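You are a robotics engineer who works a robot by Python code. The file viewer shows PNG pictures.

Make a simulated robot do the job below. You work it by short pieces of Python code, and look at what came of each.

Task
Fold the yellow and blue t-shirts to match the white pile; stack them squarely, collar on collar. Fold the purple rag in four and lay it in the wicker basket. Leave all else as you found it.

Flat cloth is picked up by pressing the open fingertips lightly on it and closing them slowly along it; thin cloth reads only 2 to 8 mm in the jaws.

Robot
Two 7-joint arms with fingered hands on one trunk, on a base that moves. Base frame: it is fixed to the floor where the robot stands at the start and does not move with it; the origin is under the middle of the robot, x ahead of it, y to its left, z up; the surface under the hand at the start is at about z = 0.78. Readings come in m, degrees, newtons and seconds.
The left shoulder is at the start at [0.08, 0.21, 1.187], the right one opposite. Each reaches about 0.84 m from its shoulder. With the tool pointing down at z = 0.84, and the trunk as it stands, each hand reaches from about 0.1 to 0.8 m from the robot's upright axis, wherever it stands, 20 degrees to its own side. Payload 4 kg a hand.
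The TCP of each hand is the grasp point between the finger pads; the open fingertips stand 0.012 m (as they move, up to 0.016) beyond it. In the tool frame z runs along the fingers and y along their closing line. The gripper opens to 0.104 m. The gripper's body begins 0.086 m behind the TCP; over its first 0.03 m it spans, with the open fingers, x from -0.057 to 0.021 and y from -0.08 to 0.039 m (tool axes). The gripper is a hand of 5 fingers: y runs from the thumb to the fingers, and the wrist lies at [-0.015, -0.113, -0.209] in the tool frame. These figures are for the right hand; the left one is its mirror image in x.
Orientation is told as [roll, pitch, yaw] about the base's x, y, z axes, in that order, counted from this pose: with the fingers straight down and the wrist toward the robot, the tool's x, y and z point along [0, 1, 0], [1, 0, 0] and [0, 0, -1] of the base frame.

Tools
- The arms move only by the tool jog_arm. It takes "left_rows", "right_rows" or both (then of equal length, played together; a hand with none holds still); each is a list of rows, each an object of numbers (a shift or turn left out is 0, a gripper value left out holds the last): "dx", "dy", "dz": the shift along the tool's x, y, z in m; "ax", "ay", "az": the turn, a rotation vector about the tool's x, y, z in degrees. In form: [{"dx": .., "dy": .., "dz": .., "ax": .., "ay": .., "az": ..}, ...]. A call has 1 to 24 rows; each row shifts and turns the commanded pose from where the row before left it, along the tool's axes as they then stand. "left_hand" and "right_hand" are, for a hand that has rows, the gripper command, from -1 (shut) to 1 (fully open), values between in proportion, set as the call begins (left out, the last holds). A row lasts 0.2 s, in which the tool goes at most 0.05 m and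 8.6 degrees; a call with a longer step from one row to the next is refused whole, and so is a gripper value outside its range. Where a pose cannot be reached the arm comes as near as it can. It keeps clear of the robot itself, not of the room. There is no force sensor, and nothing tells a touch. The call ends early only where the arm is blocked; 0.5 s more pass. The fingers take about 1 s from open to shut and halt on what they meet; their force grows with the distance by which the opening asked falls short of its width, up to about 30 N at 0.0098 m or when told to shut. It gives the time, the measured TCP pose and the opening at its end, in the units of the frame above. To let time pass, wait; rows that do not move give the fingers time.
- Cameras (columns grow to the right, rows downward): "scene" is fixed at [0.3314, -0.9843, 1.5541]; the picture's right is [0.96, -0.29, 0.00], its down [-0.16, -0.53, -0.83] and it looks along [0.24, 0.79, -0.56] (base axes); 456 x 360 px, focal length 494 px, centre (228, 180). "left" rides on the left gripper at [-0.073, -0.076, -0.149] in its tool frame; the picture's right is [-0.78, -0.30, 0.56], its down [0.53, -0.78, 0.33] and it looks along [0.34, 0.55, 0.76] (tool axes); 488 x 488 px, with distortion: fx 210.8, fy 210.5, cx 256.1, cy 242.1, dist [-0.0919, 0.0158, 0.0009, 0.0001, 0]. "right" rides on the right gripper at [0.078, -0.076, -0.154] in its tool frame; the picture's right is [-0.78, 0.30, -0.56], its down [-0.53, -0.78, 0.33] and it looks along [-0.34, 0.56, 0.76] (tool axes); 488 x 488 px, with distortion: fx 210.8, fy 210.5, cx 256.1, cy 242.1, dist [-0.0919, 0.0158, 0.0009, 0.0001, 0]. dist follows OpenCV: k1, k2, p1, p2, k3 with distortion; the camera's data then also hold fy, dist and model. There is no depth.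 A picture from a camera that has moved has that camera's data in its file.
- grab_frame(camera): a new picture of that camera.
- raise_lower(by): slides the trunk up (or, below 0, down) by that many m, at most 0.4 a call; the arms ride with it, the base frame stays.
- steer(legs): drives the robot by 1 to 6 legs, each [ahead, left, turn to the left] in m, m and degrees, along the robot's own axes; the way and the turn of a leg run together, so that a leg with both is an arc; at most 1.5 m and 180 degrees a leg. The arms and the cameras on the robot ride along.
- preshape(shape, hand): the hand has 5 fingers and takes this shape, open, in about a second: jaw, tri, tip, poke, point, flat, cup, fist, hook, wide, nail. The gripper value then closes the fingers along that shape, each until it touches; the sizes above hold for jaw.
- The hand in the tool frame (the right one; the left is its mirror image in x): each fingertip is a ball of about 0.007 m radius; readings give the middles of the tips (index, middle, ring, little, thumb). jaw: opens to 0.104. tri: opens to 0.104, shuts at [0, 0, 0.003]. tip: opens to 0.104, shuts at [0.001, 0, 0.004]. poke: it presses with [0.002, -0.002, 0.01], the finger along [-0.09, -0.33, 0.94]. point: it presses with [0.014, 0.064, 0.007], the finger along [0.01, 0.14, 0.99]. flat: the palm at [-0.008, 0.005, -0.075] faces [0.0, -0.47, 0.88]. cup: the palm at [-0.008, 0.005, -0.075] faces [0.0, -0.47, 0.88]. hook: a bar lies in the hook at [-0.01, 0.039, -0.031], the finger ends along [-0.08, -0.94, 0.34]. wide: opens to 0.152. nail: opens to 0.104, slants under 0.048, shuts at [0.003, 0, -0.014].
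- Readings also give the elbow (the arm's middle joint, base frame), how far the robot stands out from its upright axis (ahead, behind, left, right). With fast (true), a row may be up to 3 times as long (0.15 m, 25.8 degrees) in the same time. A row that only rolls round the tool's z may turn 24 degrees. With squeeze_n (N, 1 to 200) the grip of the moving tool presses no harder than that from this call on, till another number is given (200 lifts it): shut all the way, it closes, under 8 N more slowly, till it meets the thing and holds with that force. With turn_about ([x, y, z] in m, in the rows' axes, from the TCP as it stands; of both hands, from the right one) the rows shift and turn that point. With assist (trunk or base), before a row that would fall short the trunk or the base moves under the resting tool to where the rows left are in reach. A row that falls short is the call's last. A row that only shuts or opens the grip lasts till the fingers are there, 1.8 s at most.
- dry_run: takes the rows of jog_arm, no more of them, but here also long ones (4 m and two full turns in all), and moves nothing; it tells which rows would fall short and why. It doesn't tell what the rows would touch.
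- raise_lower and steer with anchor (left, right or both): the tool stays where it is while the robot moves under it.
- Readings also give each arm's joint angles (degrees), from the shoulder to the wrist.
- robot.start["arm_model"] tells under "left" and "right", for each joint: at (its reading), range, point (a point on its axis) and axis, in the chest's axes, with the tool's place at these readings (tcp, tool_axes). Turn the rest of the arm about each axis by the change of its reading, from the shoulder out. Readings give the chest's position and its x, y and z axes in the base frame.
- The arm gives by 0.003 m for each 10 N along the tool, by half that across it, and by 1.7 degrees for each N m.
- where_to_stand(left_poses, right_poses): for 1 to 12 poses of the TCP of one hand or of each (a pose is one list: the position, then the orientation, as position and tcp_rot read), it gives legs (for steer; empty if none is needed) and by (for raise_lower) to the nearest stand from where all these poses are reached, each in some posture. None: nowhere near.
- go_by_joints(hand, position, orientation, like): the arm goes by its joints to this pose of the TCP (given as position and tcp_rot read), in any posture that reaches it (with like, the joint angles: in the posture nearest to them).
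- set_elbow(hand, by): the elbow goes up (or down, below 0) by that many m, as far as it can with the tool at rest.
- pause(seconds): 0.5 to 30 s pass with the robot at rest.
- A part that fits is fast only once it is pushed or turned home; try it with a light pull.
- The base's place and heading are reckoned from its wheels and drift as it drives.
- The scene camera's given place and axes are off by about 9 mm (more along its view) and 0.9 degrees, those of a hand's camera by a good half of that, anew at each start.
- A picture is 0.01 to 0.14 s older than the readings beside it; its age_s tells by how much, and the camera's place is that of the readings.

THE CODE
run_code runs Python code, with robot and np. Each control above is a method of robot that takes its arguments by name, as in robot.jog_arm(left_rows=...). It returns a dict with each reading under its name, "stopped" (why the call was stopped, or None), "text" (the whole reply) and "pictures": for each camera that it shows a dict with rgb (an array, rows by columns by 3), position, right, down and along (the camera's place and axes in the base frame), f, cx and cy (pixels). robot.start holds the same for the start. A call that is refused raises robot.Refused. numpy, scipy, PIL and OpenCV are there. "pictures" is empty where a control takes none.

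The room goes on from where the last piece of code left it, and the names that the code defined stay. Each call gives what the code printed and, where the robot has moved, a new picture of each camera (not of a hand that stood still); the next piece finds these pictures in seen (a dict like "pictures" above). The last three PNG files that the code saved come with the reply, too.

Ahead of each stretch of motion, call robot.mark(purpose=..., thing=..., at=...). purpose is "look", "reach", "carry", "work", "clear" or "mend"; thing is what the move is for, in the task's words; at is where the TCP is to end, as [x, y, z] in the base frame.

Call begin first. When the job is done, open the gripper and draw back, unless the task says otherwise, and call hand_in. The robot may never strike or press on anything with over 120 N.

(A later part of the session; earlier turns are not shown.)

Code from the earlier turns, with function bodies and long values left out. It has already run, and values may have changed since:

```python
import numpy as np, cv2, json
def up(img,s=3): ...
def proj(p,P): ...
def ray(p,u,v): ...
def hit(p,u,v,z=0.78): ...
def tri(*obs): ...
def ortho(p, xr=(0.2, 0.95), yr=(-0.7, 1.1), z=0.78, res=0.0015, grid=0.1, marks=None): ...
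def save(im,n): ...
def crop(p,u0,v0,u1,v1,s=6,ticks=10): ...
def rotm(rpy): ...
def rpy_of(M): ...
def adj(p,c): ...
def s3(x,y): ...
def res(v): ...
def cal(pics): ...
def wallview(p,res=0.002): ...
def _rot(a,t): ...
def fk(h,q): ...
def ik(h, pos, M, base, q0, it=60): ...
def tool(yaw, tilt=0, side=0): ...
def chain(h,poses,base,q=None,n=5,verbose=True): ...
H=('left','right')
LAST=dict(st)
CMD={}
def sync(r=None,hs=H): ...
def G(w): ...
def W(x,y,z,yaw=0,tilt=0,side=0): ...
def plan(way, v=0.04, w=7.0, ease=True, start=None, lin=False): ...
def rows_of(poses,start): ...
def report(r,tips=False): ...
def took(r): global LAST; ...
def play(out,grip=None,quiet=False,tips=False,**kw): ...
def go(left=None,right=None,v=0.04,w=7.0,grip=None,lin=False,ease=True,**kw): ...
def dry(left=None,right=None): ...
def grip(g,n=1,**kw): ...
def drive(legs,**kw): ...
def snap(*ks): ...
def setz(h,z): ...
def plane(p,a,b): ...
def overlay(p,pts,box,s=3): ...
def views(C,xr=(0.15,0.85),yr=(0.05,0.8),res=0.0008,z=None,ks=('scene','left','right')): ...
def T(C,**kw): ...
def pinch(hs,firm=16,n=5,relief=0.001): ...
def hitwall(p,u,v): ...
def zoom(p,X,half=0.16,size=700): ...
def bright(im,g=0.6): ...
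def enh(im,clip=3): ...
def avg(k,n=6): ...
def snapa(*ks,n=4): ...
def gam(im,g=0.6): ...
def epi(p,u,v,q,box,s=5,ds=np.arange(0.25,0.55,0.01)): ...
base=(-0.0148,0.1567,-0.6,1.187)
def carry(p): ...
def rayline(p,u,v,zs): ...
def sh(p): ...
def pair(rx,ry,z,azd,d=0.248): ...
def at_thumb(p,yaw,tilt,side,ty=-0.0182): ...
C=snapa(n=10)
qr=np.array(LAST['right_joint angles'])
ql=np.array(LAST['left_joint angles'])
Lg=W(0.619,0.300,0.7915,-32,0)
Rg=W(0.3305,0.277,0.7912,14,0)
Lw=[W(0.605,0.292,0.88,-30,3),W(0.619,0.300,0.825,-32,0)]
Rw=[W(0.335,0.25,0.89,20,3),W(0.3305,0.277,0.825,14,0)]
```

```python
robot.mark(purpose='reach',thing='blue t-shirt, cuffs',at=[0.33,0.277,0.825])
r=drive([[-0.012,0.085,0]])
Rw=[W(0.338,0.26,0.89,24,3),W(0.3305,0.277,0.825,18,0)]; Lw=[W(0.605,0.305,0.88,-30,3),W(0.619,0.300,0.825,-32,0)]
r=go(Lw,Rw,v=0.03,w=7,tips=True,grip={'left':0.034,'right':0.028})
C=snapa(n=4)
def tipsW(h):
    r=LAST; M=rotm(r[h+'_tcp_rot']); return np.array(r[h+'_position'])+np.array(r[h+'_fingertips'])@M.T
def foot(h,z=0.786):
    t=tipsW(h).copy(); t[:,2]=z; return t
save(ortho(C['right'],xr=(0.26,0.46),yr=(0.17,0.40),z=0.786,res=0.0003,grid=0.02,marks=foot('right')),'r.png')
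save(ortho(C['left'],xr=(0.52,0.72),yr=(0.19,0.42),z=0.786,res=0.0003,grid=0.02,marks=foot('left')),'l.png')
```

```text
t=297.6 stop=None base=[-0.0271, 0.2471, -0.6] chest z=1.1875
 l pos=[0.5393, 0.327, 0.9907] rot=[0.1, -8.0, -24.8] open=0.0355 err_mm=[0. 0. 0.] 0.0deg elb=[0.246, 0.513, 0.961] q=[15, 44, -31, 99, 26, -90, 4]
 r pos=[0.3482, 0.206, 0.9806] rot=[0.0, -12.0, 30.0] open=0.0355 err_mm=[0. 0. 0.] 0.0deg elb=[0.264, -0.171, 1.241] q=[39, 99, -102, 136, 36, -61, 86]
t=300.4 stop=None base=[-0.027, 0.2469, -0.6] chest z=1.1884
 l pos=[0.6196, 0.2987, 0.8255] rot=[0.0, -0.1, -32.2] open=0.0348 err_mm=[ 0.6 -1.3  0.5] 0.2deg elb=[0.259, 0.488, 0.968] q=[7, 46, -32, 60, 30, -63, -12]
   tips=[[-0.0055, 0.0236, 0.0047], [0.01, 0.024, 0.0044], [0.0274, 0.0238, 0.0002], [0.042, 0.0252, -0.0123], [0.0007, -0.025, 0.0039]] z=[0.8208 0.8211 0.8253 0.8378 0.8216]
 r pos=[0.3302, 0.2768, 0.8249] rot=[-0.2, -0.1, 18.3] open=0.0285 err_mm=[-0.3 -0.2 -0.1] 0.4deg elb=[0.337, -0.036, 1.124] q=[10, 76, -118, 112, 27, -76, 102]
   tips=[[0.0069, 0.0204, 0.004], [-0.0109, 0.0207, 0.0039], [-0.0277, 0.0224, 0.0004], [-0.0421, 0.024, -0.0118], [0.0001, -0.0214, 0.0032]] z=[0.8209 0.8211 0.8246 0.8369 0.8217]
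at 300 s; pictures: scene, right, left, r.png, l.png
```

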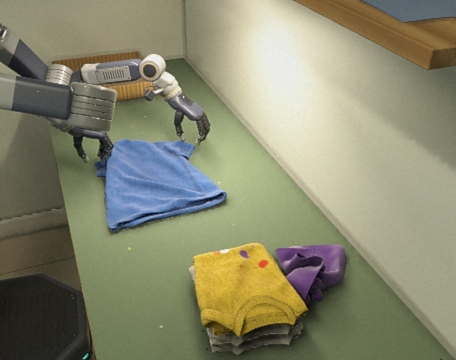

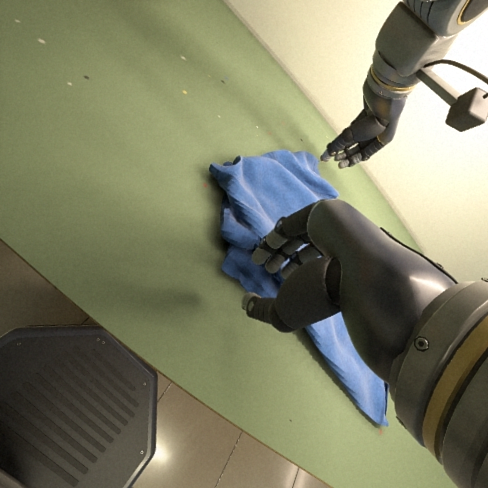

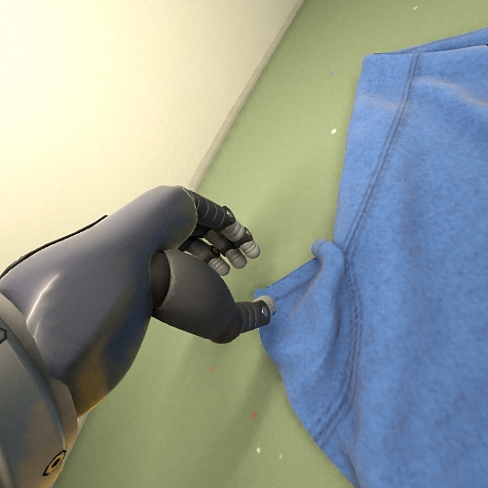

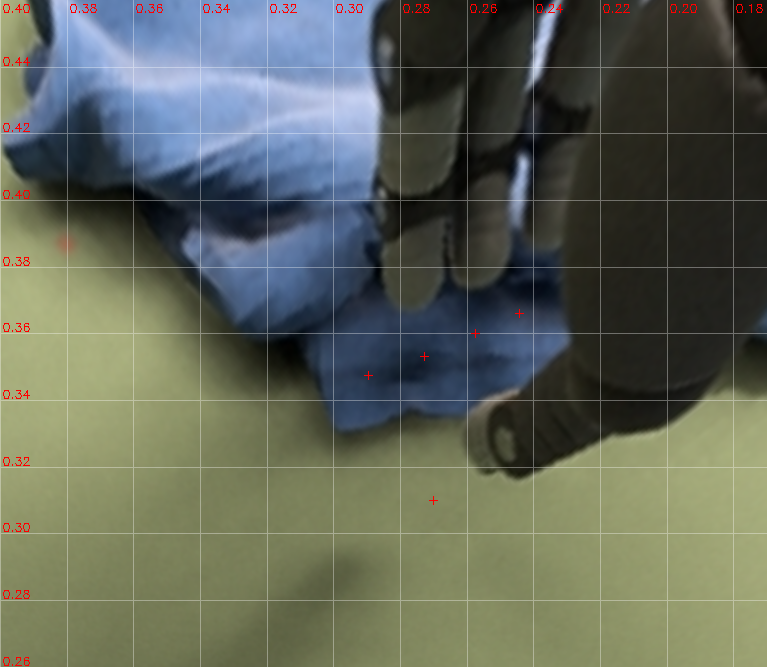

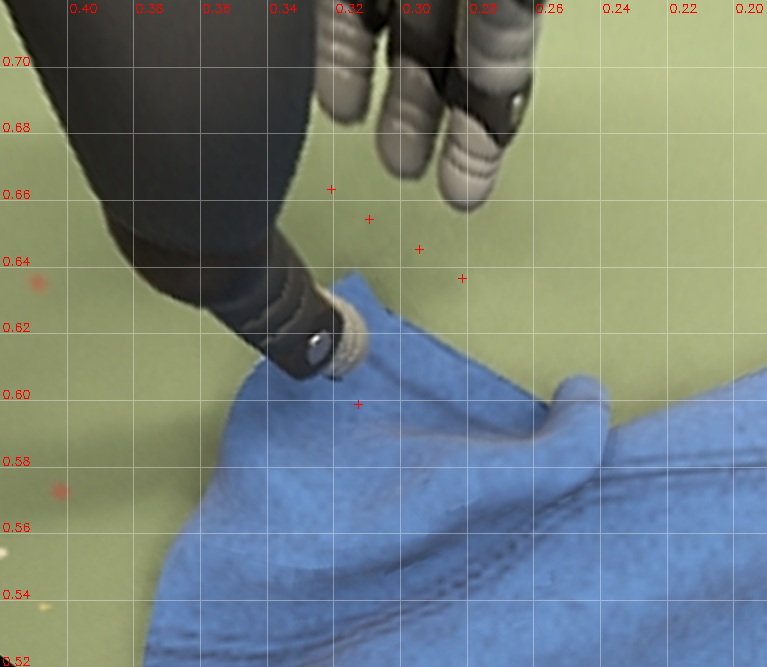

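```python
r=go([W(0.6195,0.301,0.7915,-32,0)],[W(0.3365,0.279,0.7912,18,0)],v=0.015,quiet=True)
r=play({h:[CMD[h]]*7 for h in H},{'left':0,'right':0},squeeze_n=7.5,tips=True)
robot.mark(purpose='work',thing='blue t-shirt, spread the sleeves',at=[0.25,0.30,0.80])
r=go([W(0.635,0.305,0.825,-28,4)],[W(0.322,0.285,0.825,24,0)],v=0.015,tips=True,squeeze_n=11)
C=snapa(n=3)
save(bright(crop(C['scene'],60,100,240,240,5)),'s.png'); save(bright(crop(C['right'],150,150,400,400,3)),'r.png'); save(bright(crop(C['left'],170,170,420,420,3)),'l.png')
```

```text
t=304.0 stop=None base=[-0.027, 0.2469, -0.6] chest z=1.1875
 l pos=[0.6197, 0.299, 0.7933] rot=[0.0, -0.2, -32.2] open=0.0 err_mm=[ 0.2 -2.   1.8] 0.3deg elb=[0.253, 0.485, 0.961] q=[6, 44, -32, 56, 30, -58, -14]
   tips=[[-0.007, 0.0014, 0.004], [0.0125, 0.0011, 0.0048], [0.0273, -0.0001, 0.0002], [0.0426, 0.0025, -0.0121], [0.0009, -0.0098, 0.0038]] z=[0.7893 0.7885 0.7931 0.8054 0.7895]
 r pos=[0.337, 0.279, 0.7924] rot=[0.0, -0.1, 18.2] open=0.0 err_mm=[0.5 0.  1.2] 0.2deg elb=[0.333, -0.033, 1.107] q=[9, 72, -121, 107, 23, -72, 104]
   tips=[[0.0055, 0.0034, 0.003], [-0.0113, 0.0011, 0.0039], [-0.0277, 0.0005, 0.0009], [-0.0437, 0.0016, -0.0121], [-0.0005, -0.006, 0.0028]] z=[0.7894 0.7885 0.7915 0.8045 0.7896]
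t=305.3 stop=None base=[-0.027, 0.2469, -0.6] chest z=1.1872
 l pos=[0.6352, 0.3033, 0.8256] rot=[0.0, -4.0, -28.3] open=0.0 err_mm=[ 0.2 -1.7  0.6] 0.3deg elb=[0.255, 0.487, 0.962] q=[7, 45, -31, 60, 28, -58, -9]
   tips=[[-0.0059, -0.0026, 0.0029], [0.0107, 0.0014, 0.0061], [0.0273, -0.0001, 0.0002], [0.0426, 0.0025, -0.0121], [0.0012, -0.0091, 0.0038]] z=[0.8225 0.8196 0.8254 0.8378 0.8212]
 r pos=[0.3222, 0.2852, 0.8256] rot=[-0.1, 0.1, 24.0] open=0.0 err_mm=[0.2 0.2 0.6] 0.1deg elb=[0.338, -0.035, 1.13] q=[9, 77, -118, 113, 27, -72, 99]
   tips=[[0.0064, 0.0017, 0.0043], [-0.011, 0.0028, 0.0037], [-0.0283, 0.0027, -0.0002], [-0.0437, 0.0052, -0.0118], [-0.0015, -0.0062, 0.0028]] z=[0.8213 0.8219 0.8258 0.8375 0.8228]
at 311 s; pictures: scene, right, left, s.png, r.png, l.png
```

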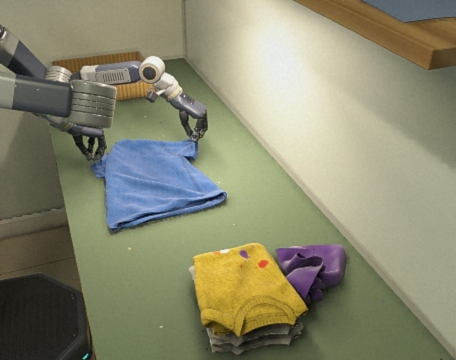

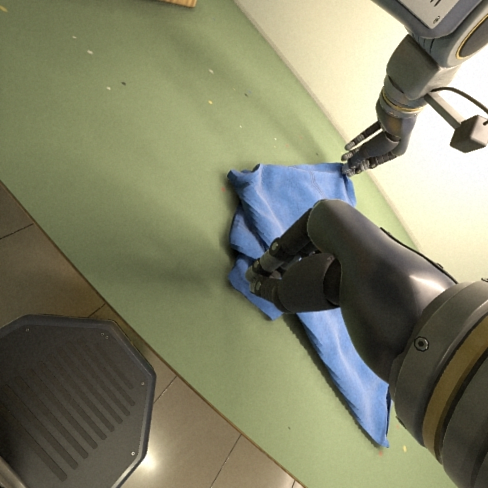

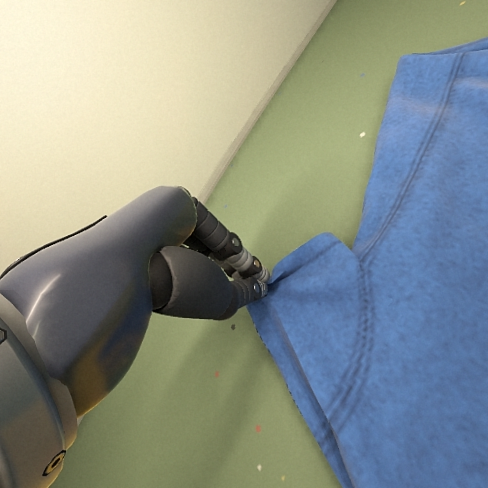

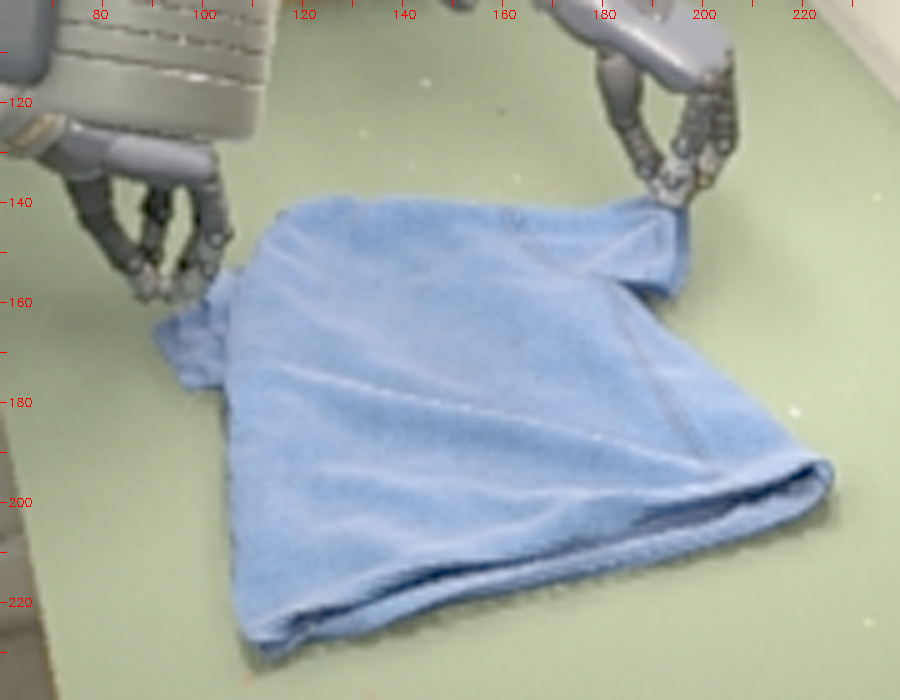

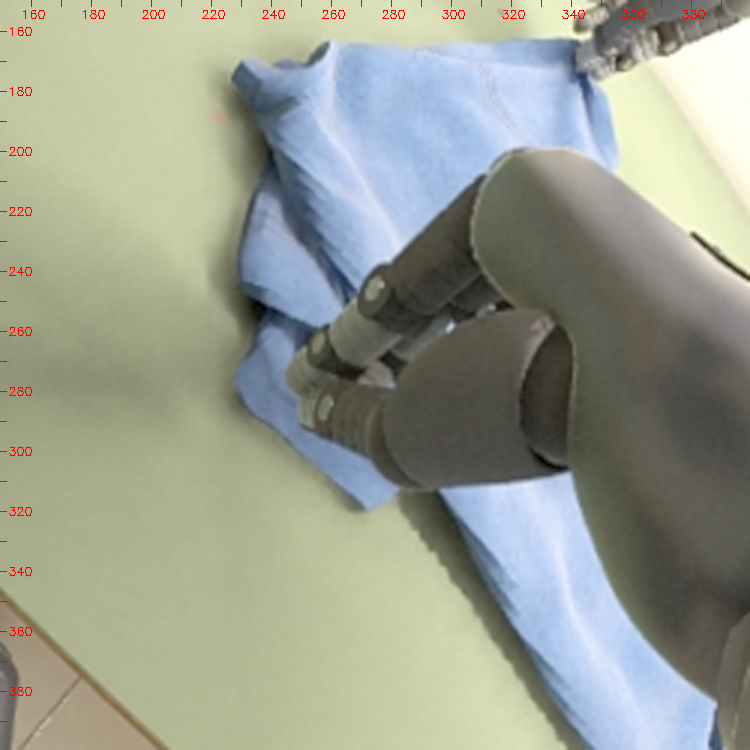

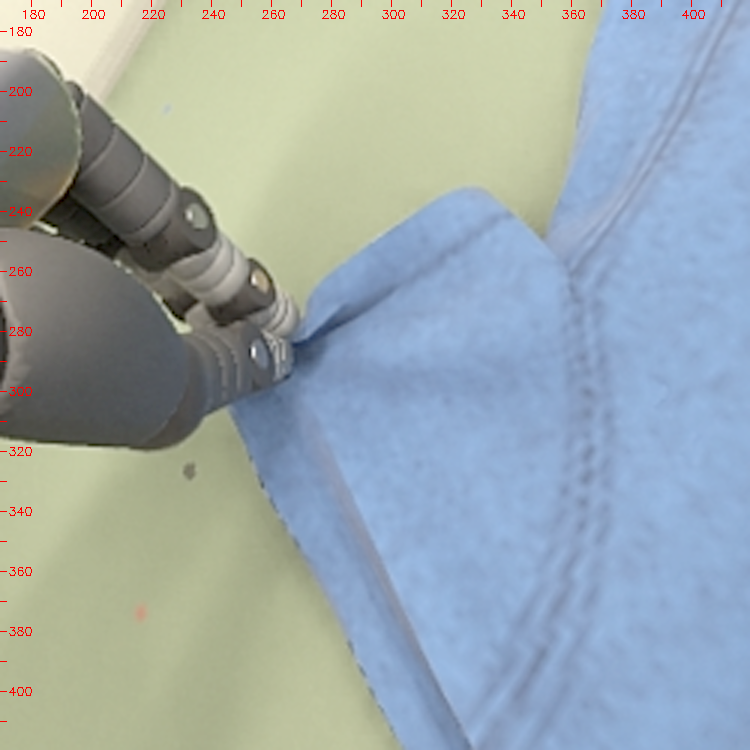

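```python
C=snapa(n=6)
save(bright(ortho(C['right'],xr=(0.26,0.46),yr=(0.17,0.40),z=0.786,res=0.0003,grid=0.02,marks=foot('right'))),'r.png')
save(bright(ortho(C['scene'],xr=(0.26,0.46),yr=(0.17,0.40),z=0.786,res=0.0003,grid=0.02,marks=foot('right'))),'s.png')
```

```text
at 324 s; pictures: r.png, s.png
```

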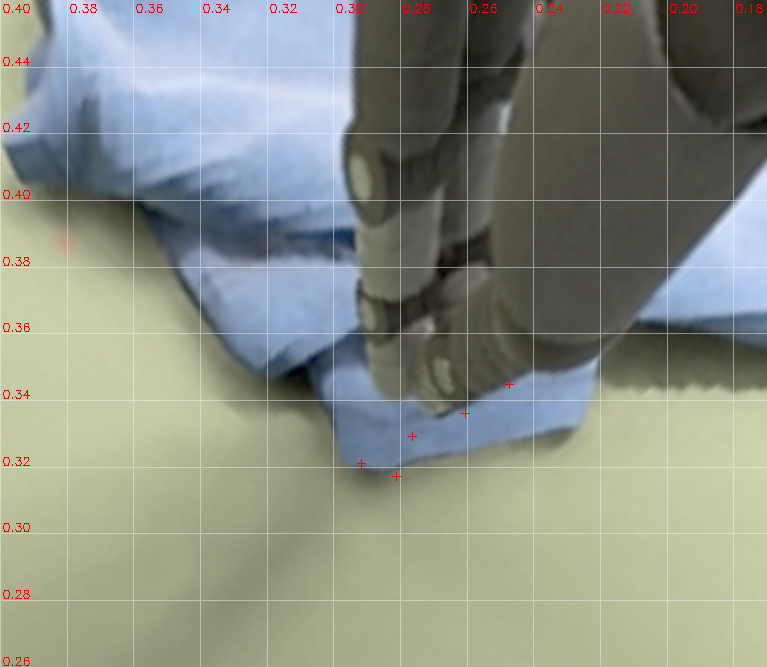

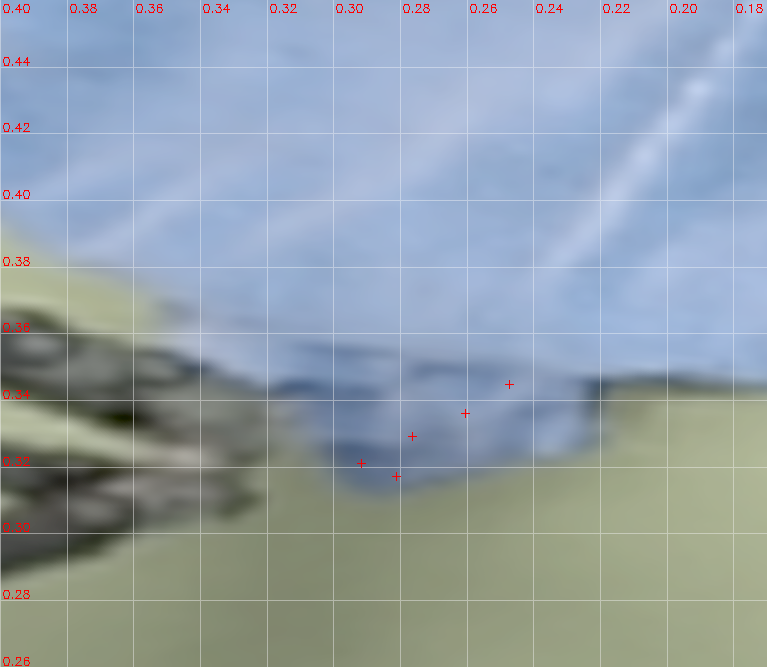

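```python
robot.mark(purpose='mend',thing='blue t-shirt, near cuff: pinch again',at=[0.334,0.276,0.7905])
r=go(None,[W(0.330,0.279,0.826,20,2),W(0.3335,0.277,0.818,16,2)],v=0.006,grip={'right':0.036},quiet=True)
r=go(None,[W(0.3335,0.277,0.7902,16,2)],v=0.012,tips=True)
r=play({'right':[CMD['right']]*8},{'right':0},squeeze_n=7.5,tips=True)
r=go(None,[W(0.322,0.282,0.815,22,0)],v=0.012,tips=True,squeeze_n=10)
C=snapa('scene','right',n=3)
save(bright(crop(C['scene'],60,100,240,240,5)),'s.png'); save(bright(crop(C['right'],150,150,400,400,3)),'r.png')
```

```text
t=326.8 stop=None base=[-0.027, 0.2469, -0.6] chest z=1.1881
 l pos=[0.6347, 0.303, 0.8247] rot=[0.0, -4.0, -27.8] open=0.0 err_mm=[-0.3 -2.  -0.3] 0.2deg elb=[0.254, 0.486, 0.963] q=[7, 45, -31, 59, 27, -58, -8]
   tips=[[-0.0068, -0.0008, 0.0026], [0.0108, 0.0027, 0.006], [0.0273, -0.0001, 0.0002], [0.0426, 0.0025, -0.0121], [0.0012, -0.0077, 0.0035]] z=[0.8221 0.8189 0.8245 0.8369 0.8207]
 r pos=[0.3342, 0.2777, 0.7936] rot=[0.0, -2.5, 16.0] open=0.0352 err_mm=[0.7 0.7 3.4] 0.5deg elb=[0.332, -0.03, 1.099] q=[9, 71, -122, 108, 19, -76, 107]
   tips=[[0.0058, 0.024, 0.0041], [-0.0116, 0.0241, 0.0029], [-0.0283, 0.0251, -0.0007], [-0.0419, 0.0272, -0.0122], [0.0, -0.0263, 0.0034]] z=[0.7906 0.7918 0.7954 0.807  0.7891]
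t=329.6 stop=None base=[-0.027, 0.2469, -0.6] chest z=1.1879
 l pos=[0.6353, 0.3038, 0.8249] rot=[0.0, -3.9, -27.8] open=0.0 err_mm=[ 0.3 -1.2 -0.1] 0.2deg elb=[0.254, 0.487, 0.963] q=[7, 45, -31, 59, 27, -58, -8]
   tips=[[-0.0068, -0.0008, 0.0026], [0.0108, 0.0027, 0.006], [0.0273, -0.0001, 0.0002], [0.0426, 0.0025, -0.0121], [0.0012, -0.0077, 0.0035]] z=[0.8223 0.8191 0.8247 0.8371 0.8209]
 r pos=[0.3357, 0.2781, 0.7933] rot=[0.0, -2.6, 16.0] open=0.0067 err_mm=[2.2 1.1 3.1] 0.6deg elb=[0.332, -0.03, 1.099] q=[9, 71, -122, 108, 19, -76, 107]
   tips=[[0.0057, 0.0129, 0.004], [-0.0107, 0.0173, 0.0028], [-0.028, 0.0111, 0.0006], [-0.0423, 0.013, -0.0119], [-0.0004, 0.0066, 0.0012]] z=[0.7899 0.7913 0.7932 0.8058 0.7924]
t=331.3 stop=None base=[-0.027, 0.2469, -0.6] chest z=1.1873
 l pos=[0.6352, 0.3036, 0.8252] rot=[0.0, -3.9, -27.8] open=0.0 err_mm=[ 0.2 -1.4  0.2] 0.2deg elb=[0.254, 0.487, 0.962] q=[7, 45, -31, 60, 27, -58, -8]
   tips=[[-0.0068, -0.0008, 0.0026], [0.0108, 0.0027, 0.006], [0.0273, -0.0001, 0.0002], [0.0426, 0.0025, -0.0121], [0.0012, -0.0077, 0.0035]] z=[0.8226 0.8194 0.825  0.8374 0.8212]
 r pos=[0.322, 0.2819, 0.8152] rot=[-0.1, -0.1, 22.1] open=0.0 err_mm=[ 0.  -0.1  0.2] 0.2deg elb=[0.337, -0.034, 1.122] q=[9, 76, -120, 112, 25, -73, 102]
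   tips=[[0.0054, 0.0107, 0.0032], [-0.0111, 0.0128, 0.0044], [-0.0279, 0.0055, 0.0019], [-0.0434, 0.0083, -0.0124], [-0.0006, 0.0003, 0.0037]] z=[0.812  0.8108 0.8134 0.8277 0.8115]
at 334 s; pictures: scene, right, s.png, r.png
```

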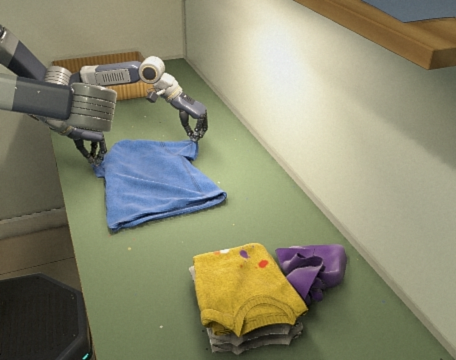

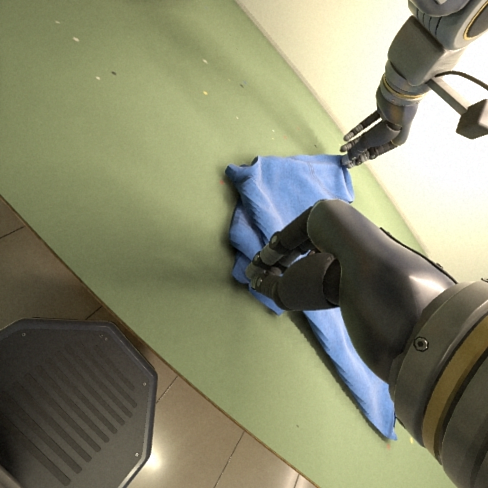

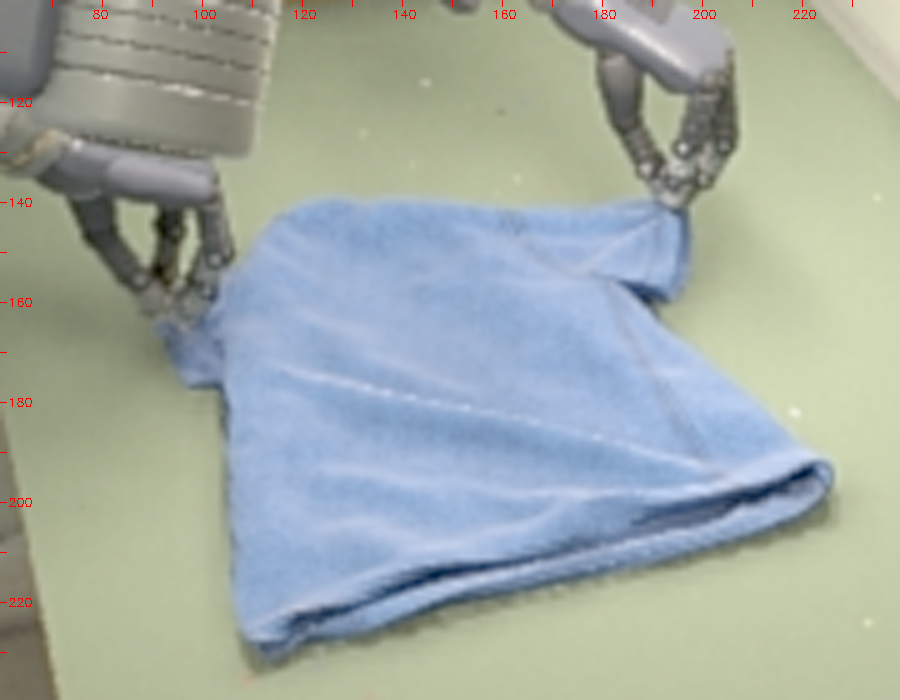

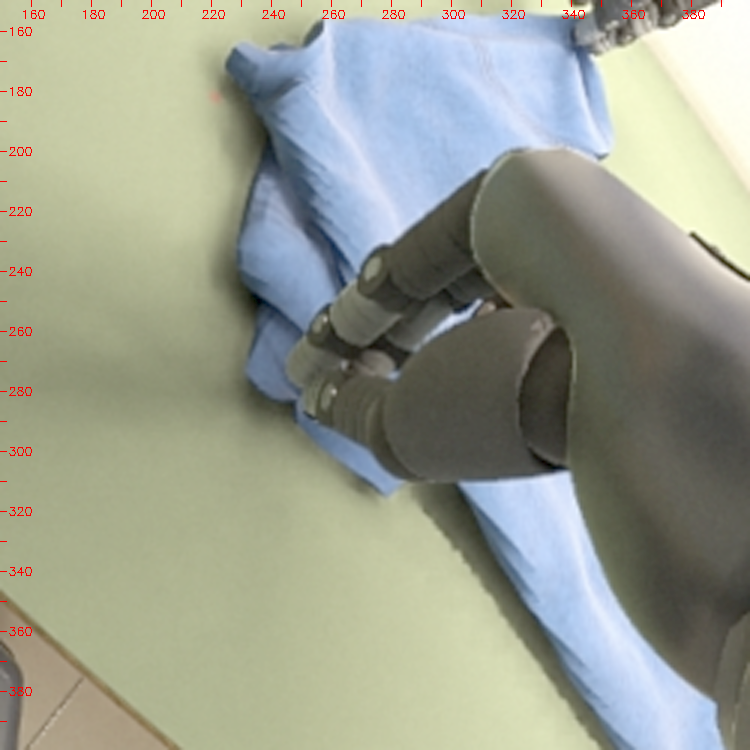

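```python
robot.mark(purpose='work',thing='blue t-shirt, slide the near sleeve out',at=[0.262,0.285,0.7965])
r=go(None,[W(0.325,0.279,0.818,18,-5),W(0.327,0.278,0.812,16,-8)],v=0.005,grip={'right':0.028},quiet=True)
r=go(None,[W(0.327,0.278,0.7962,16,-8)],v=0.01,tips=True)
r=go([W(0.70,0.325,0.825,-20,14)],[W(0.258,0.288,0.7962,26,-8)],v=0.012,tips=True)
C=snapa(n=3)
save(bright(crop(C['scene'],50,100,250,240,5)),'s.png'); save(bright(crop(C['right'],150,100,400,400,3)),'r.png'); save(bright(crop(C['left'],200,170,488,488,3)),'l.png')
```

```text
t=337.1 stop=None base=[-0.027, 0.2469, -0.6] chest z=1.1881
 l pos=[0.6351, 0.3035, 0.8251] rot=[0.0, -4.0, -27.8] open=0.0 err_mm=[ 0.1 -1.5  0.1] 0.2deg elb=[0.254, 0.487, 0.963] q=[7, 45, -31, 59, 27, -58, -8]
   tips=[[-0.0068, -0.0008, 0.0026], [0.0108, 0.0027, 0.006], [0.0273, -0.0001, 0.0002], [0.0426, 0.0025, -0.0121], [0.0014, -0.0075, 0.0023]] z=[0.8225 0.8193 0.8249 0.8373 0.8223]
 r pos=[0.3277, 0.2778, 0.7972] rot=[0.2, 7.9, 16.1] open=0.0274 err_mm=[ 0.7 -0.2  1. ] 0.2deg elb=[0.336, -0.032, 1.115] q=[9, 74, -117, 106, 35, -72, 98]
   tips=[[0.0063, 0.0208, 0.0047], [-0.0113, 0.0207, 0.005], [-0.0283, 0.0211, 0.0], [-0.0427, 0.0229, -0.0121], [-0.0008, -0.0226, 0.0034]] z=[0.7897 0.7894 0.7942 0.8059 0.7969]
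t=338.8 stop=None base=[-0.027, 0.2469, -0.6] chest z=1.1876
 l pos=[0.7002, 0.3232, 0.8246] rot=[0.3, -13.9, -20.0] open=0.0 err_mm=[ 0.2 -1.8 -0.4] 0.3deg elb=[0.266, 0.481, 0.972] q=[5, 48, -28, 48, 25, -41, -6]
   tips=[[-0.0068, -0.0008, 0.0026], [0.0108, 0.0027, 0.006], [0.0273, -0.0001, 0.0002], [0.0426, 0.0025, -0.0121], [0.0006, -0.0067, 0.0037]] z=[0.8218 0.8195 0.8245 0.8372 0.8194]
 r pos=[0.2581, 0.2871, 0.7963] rot=[-0.1, 8.0, 25.7] open=0.0285 err_mm=[ 0.1 -0.9  0.1] 0.3deg elb=[0.338, -0.007, 1.106] q=[4, 72, -120, 114, 30, -75, 101]
   tips=[[0.0063, 0.0208, 0.0047], [-0.0108, 0.0217, 0.0046], [-0.0283, 0.0211, 0.0], [-0.0427, 0.0229, -0.0121], [-0.0008, -0.0226, 0.0034]] z=[0.7887 0.7887 0.7934 0.8052 0.7961]
at 341 s; pictures: scene, right, left, s.png, r.png, l.png
```

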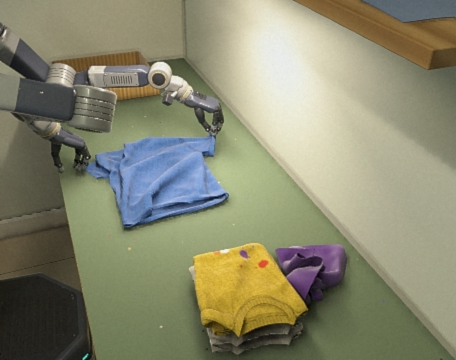

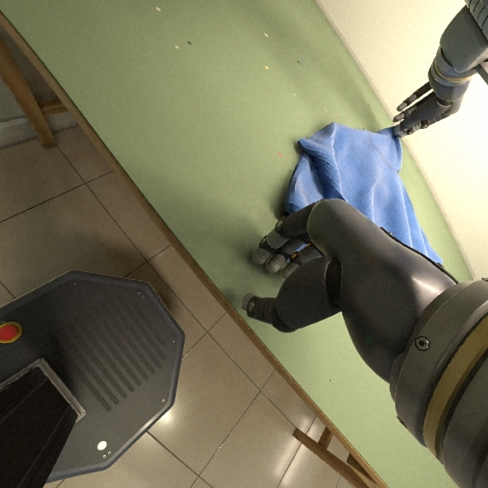

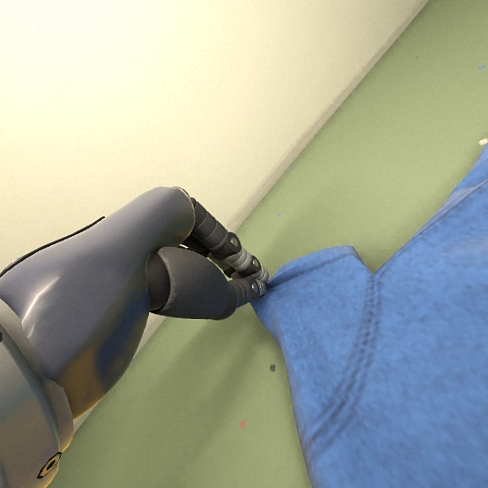

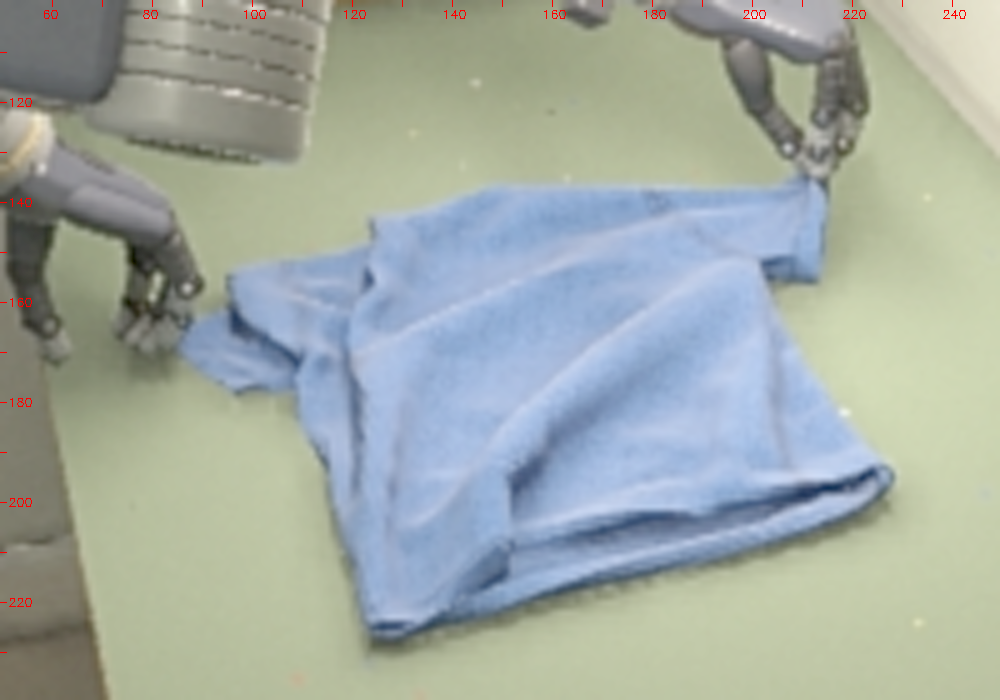

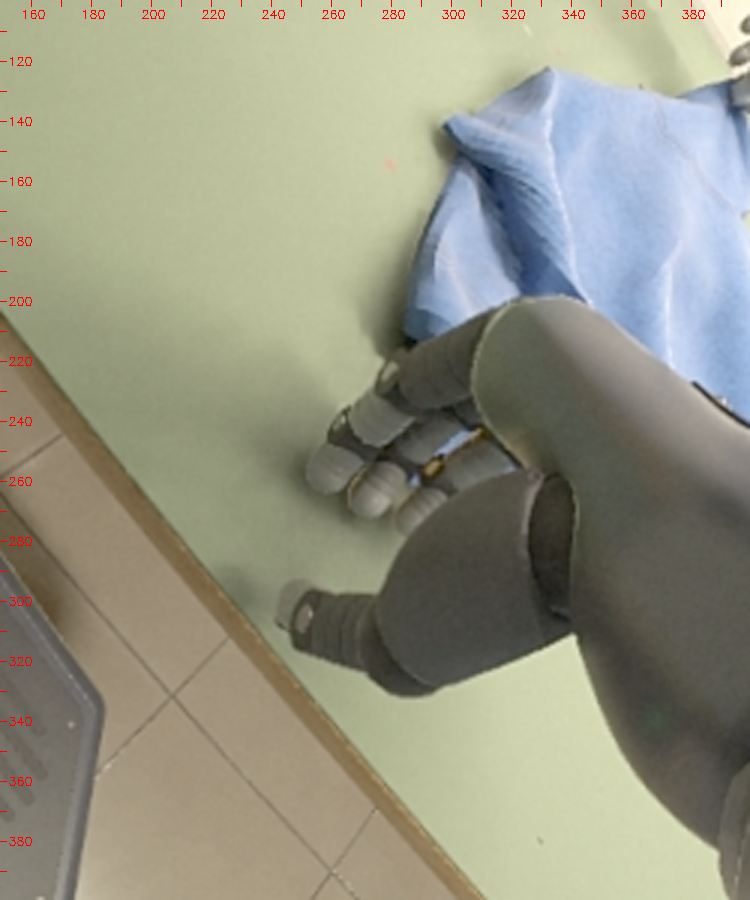

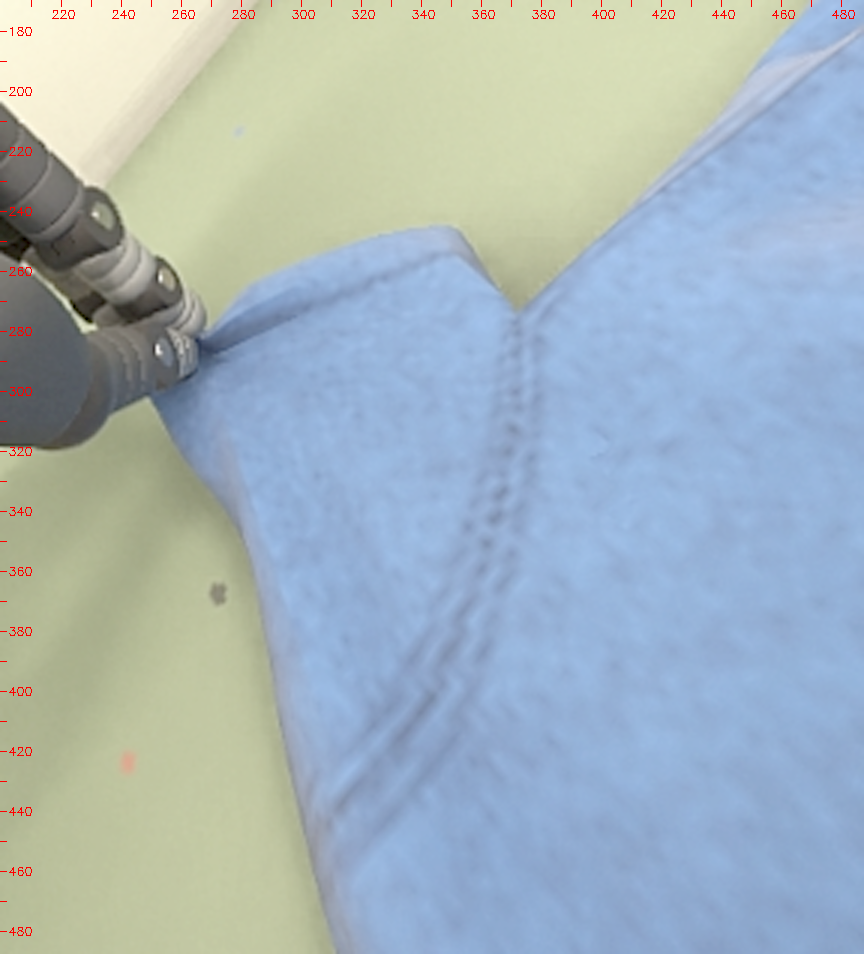

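```python
robot.mark(purpose='reach',thing='blue t-shirt, near sleeve',at=[0.31,0.28,0.85])
r=go(None,[W(0.265,0.284,0.825,36,-5),W(0.305,0.27,0.855,66,0)],v=0.02,w=7,grip={'right':0.04},tips=True)
C=snapa(n=8)
save(bright(ortho(C['right'],xr=(0.24,0.48),yr=(0.17,0.43),z=0.786,res=0.0003,grid=0.02,marks=foot('right'))),'r.png')
save(bright(ortho(C['scene'],xr=(0.24,0.48),yr=(0.17,0.43),z=0.786,res=0.0003,grid=0.02,marks=foot('right'))),'s.png')
save(enh(bright(crop(C['right'],170,170,330,340,6)),2),'r2.png')
```

```text
t=342.5 stop=None base=[-0.027, 0.2469, -0.6] chest z=1.1879
 l pos=[0.7003, 0.3233, 0.825] rot=[0.3, -13.9, -20.0] open=0.0 err_mm=[ 0.3 -1.7  0. ] 0.3deg elb=[0.266, 0.481, 0.972] q=[6, 48, -28, 48, 25, -41, -6]
   tips=[[-0.0068, -0.0008, 0.0026], [0.0108, 0.0027, 0.006], [0.0273, -0.0001, 0.0002], [0.0426, 0.0025, -0.0121], [0.0006, -0.0067, 0.0037]] z=[0.8222 0.8199 0.8249 0.8376 0.8198]
 r pos=[0.3055, 0.2689, 0.855] rot=[0.3, -0.1, 66.0] open=0.0396 err_mm=[ 0.5 -1.1  0. ] 0.3deg elb=[0.324, -0.086, 1.232] q=[20, 96, -126, 117, 37, -29, 64]
   tips=[[0.0061, 0.0266, 0.0042], [-0.01, 0.0268, 0.0037], [-0.027, 0.027, -0.0001], [-0.043, 0.0287, -0.0112], [0.0002, -0.0275, 0.0031]] z=[0.8509 0.8513 0.855  0.866  0.8519]
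at 342 s; pictures: scene, right, r.png, s.png, r2.png
```

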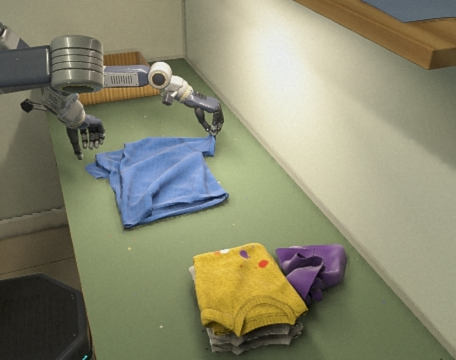

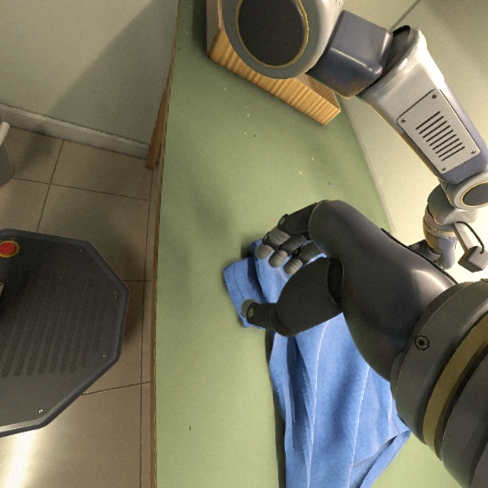

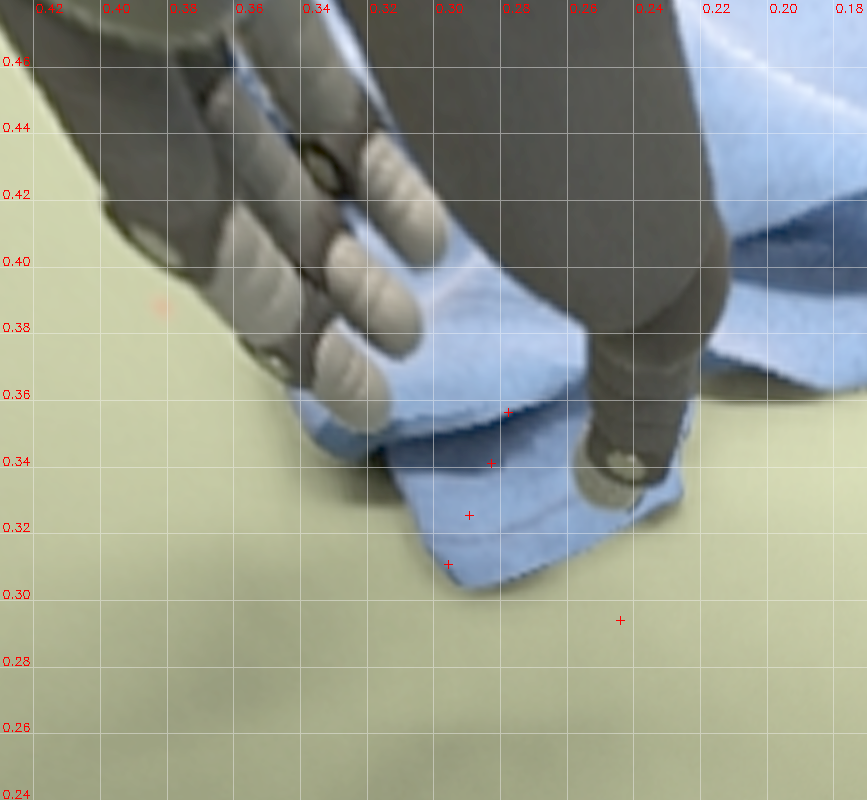

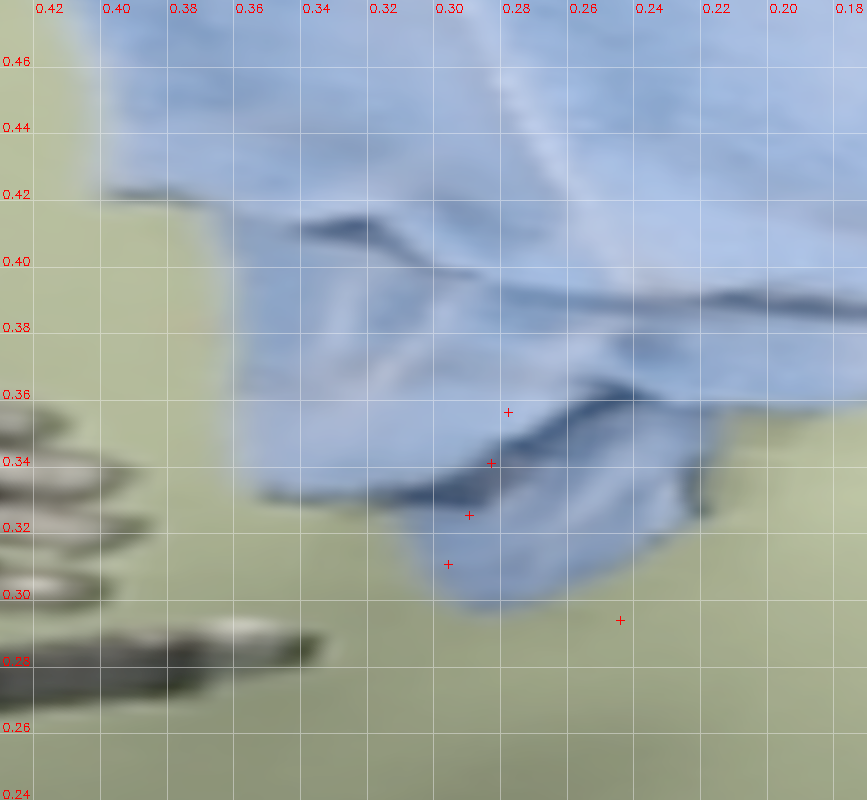

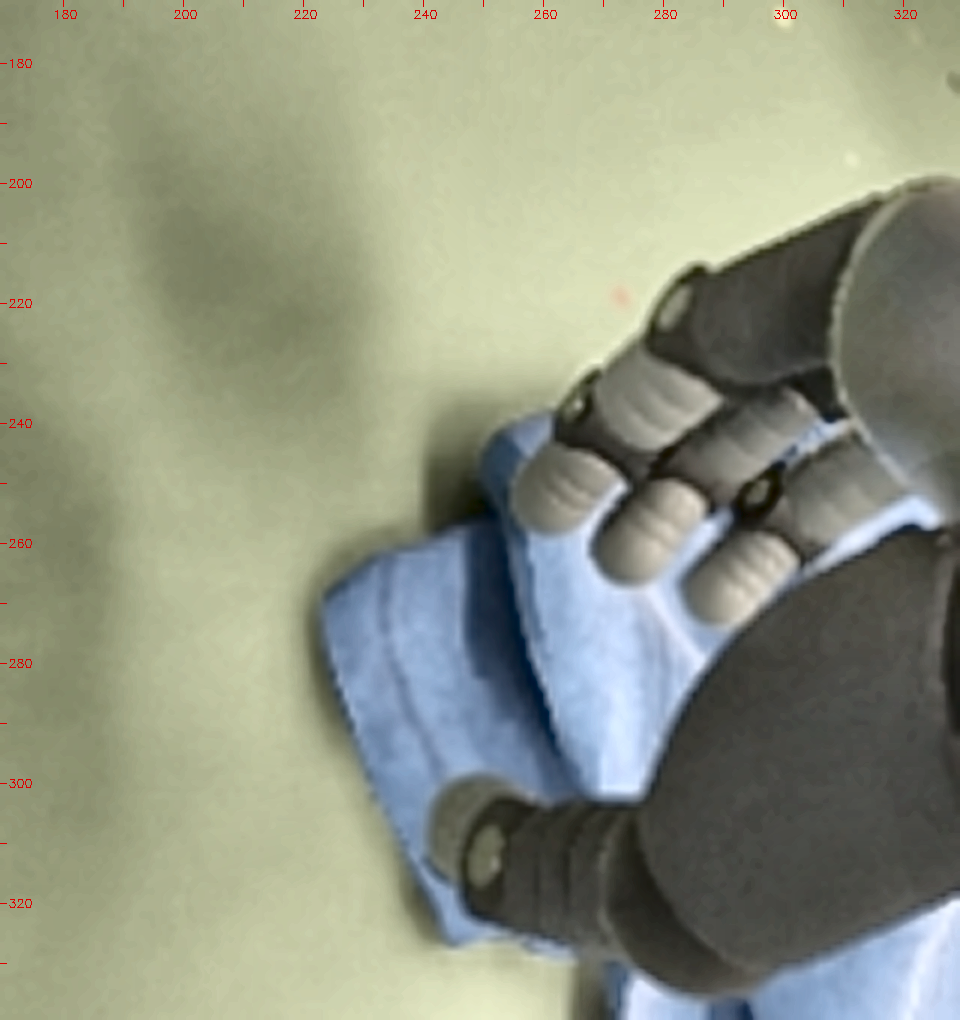

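```python
r=go(None,[W(0.315,0.290,0.822,86,0),W(0.3175,0.294,0.7913,90,0)],v=[0.02,0.014],w=7,grip={'right':0.036},tips=True)
C=snapa('right',n=3); save(bright(crop(C['right'],170,170,330,340,5)),'r0.png')
r=play({'right':[CMD['right']]*7},{'right':0},squeeze_n=7.5,tips=True)
r=go(None,[W(0.308,0.297,0.818,86,0)],v=0.012,tips=True,squeeze_n=10)
C=snapa('scene','right',n=3)
save(bright(crop(C['scene'],60,100,240,240,5)),'s.png'); save(bright(crop(C['right'],170,170,330,340,5)),'r.png')
```

```text
t=344.4 stop=None base=[-0.027, 0.2469, -0.6] chest z=1.1868
 l pos=[0.7001, 0.3233, 0.8252] rot=[0.4, -14.0, -20.0] open=0.0 err_mm=[ 0.1 -1.7  0.2] 0.4deg elb=[0.266, 0.481, 0.971] q=[6, 48, -28, 49, 24, -41, -6]
   tips=[[-0.0068, -0.0008, 0.0026], [0.0108, 0.0027, 0.006], [0.0273, -0.0001, 0.0002], [0.0426, 0.0025, -0.0121], [0.0006, -0.0067, 0.0037]] z=[0.8224 0.8201 0.8252 0.8378 0.82  ]
 r pos=[0.318, 0.2926, 0.792] rot=[0.1, 0.0, 90.0] open=0.0363 err_mm=[ 0.5 -1.4  0.7] 0.1deg elb=[0.345, 0.002, 1.245] q=[3, 98, -143, 98, 41, 1, 50]
   tips=[[0.0059, 0.0253, 0.0046], [-0.0108, 0.0249, 0.0039], [-0.0279, 0.0256, -0.0005], [-0.0428, 0.027, -0.013], [0.0, -0.0256, 0.0025]] z=[0.7874 0.7881 0.7925 0.8049 0.7895]
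t=346.3 stop=None base=[-0.027, 0.2469, -0.6] chest z=1.1867
 l pos=[0.7004, 0.3235, 0.825] rot=[0.3, -13.9, -20.0] open=0.0 err_mm=[ 0.4 -1.5  0. ] 0.3deg elb=[0.266, 0.481, 0.971] q=[6, 48, -28, 49, 24, -41, -6]
   tips=[[-0.0068, -0.0008, 0.0026], [0.0108, 0.0027, 0.006], [0.0273, -0.0001, 0.0002], [0.0426, 0.0025, -0.0121], [0.0006, -0.0067, 0.0037]] z=[0.8222 0.8199 0.8249 0.8376 0.8198]
 r pos=[0.3183, 0.2924, 0.7916] rot=[0.1, 0.1, 89.9] open=0.0022 err_mm=[ 0.8 -1.6  0.3] 0.2deg elb=[0.345, 0.002, 1.245] q=[3, 98, -143, 98, 41, 1, 50]
   tips=[[0.0061, 0.0007, 0.0036], [-0.0112, 0.0019, 0.0026], [-0.0291, -0.0003, 0.0002], [-0.0437, 0.0012, -0.0134], [0.0001, -0.0154, 0.0019]] z=[0.788  0.789  0.7913 0.8049 0.7897]
t=347.6 stop=None base=[-0.027, 0.2469, -0.6] chest z=1.1867
 l pos=[0.7004, 0.3236, 0.8249] rot=[0.3, -13.9, -20.0] open=0.0 err_mm=[ 0.4 -1.4 -0.1] 0.3deg elb=[0.266, 0.481, 0.971] q=[6, 48, -28, 49, 24, -41, -6]
   tips=[[-0.0068, -0.0008, 0.0026], [0.0108, 0.0027, 0.006], [0.0273, -0.0001, 0.0002], [0.0426, 0.0025, -0.0121], [0.0006, -0.0067, 0.0037]] z=[0.8221 0.8198 0.8248 0.8375 0.8197]
 r pos=[0.3091, 0.2959, 0.8183] rot=[0.2, 0.1, 86.0] open=0.0 err_mm=[ 1.1 -1.1  0.3] 0.2deg elb=[0.34, -0.01, 1.259] q=[5, 101, -139, 104, 43, -5, 53]
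   tips=[[0.0062, -0.0015, 0.0027], [-0.0107, -0.0004, 0.0027], [-0.0291, -0.0003, 0.0002], [-0.0437, 0.0012, -0.0134], [-0.0002, -0.0129, 0.0032]] z=[0.8156 0.8156 0.818  0.8315 0.8151]
at 348 s; pictures: scene, right, r0.png, s.png, r.png
```

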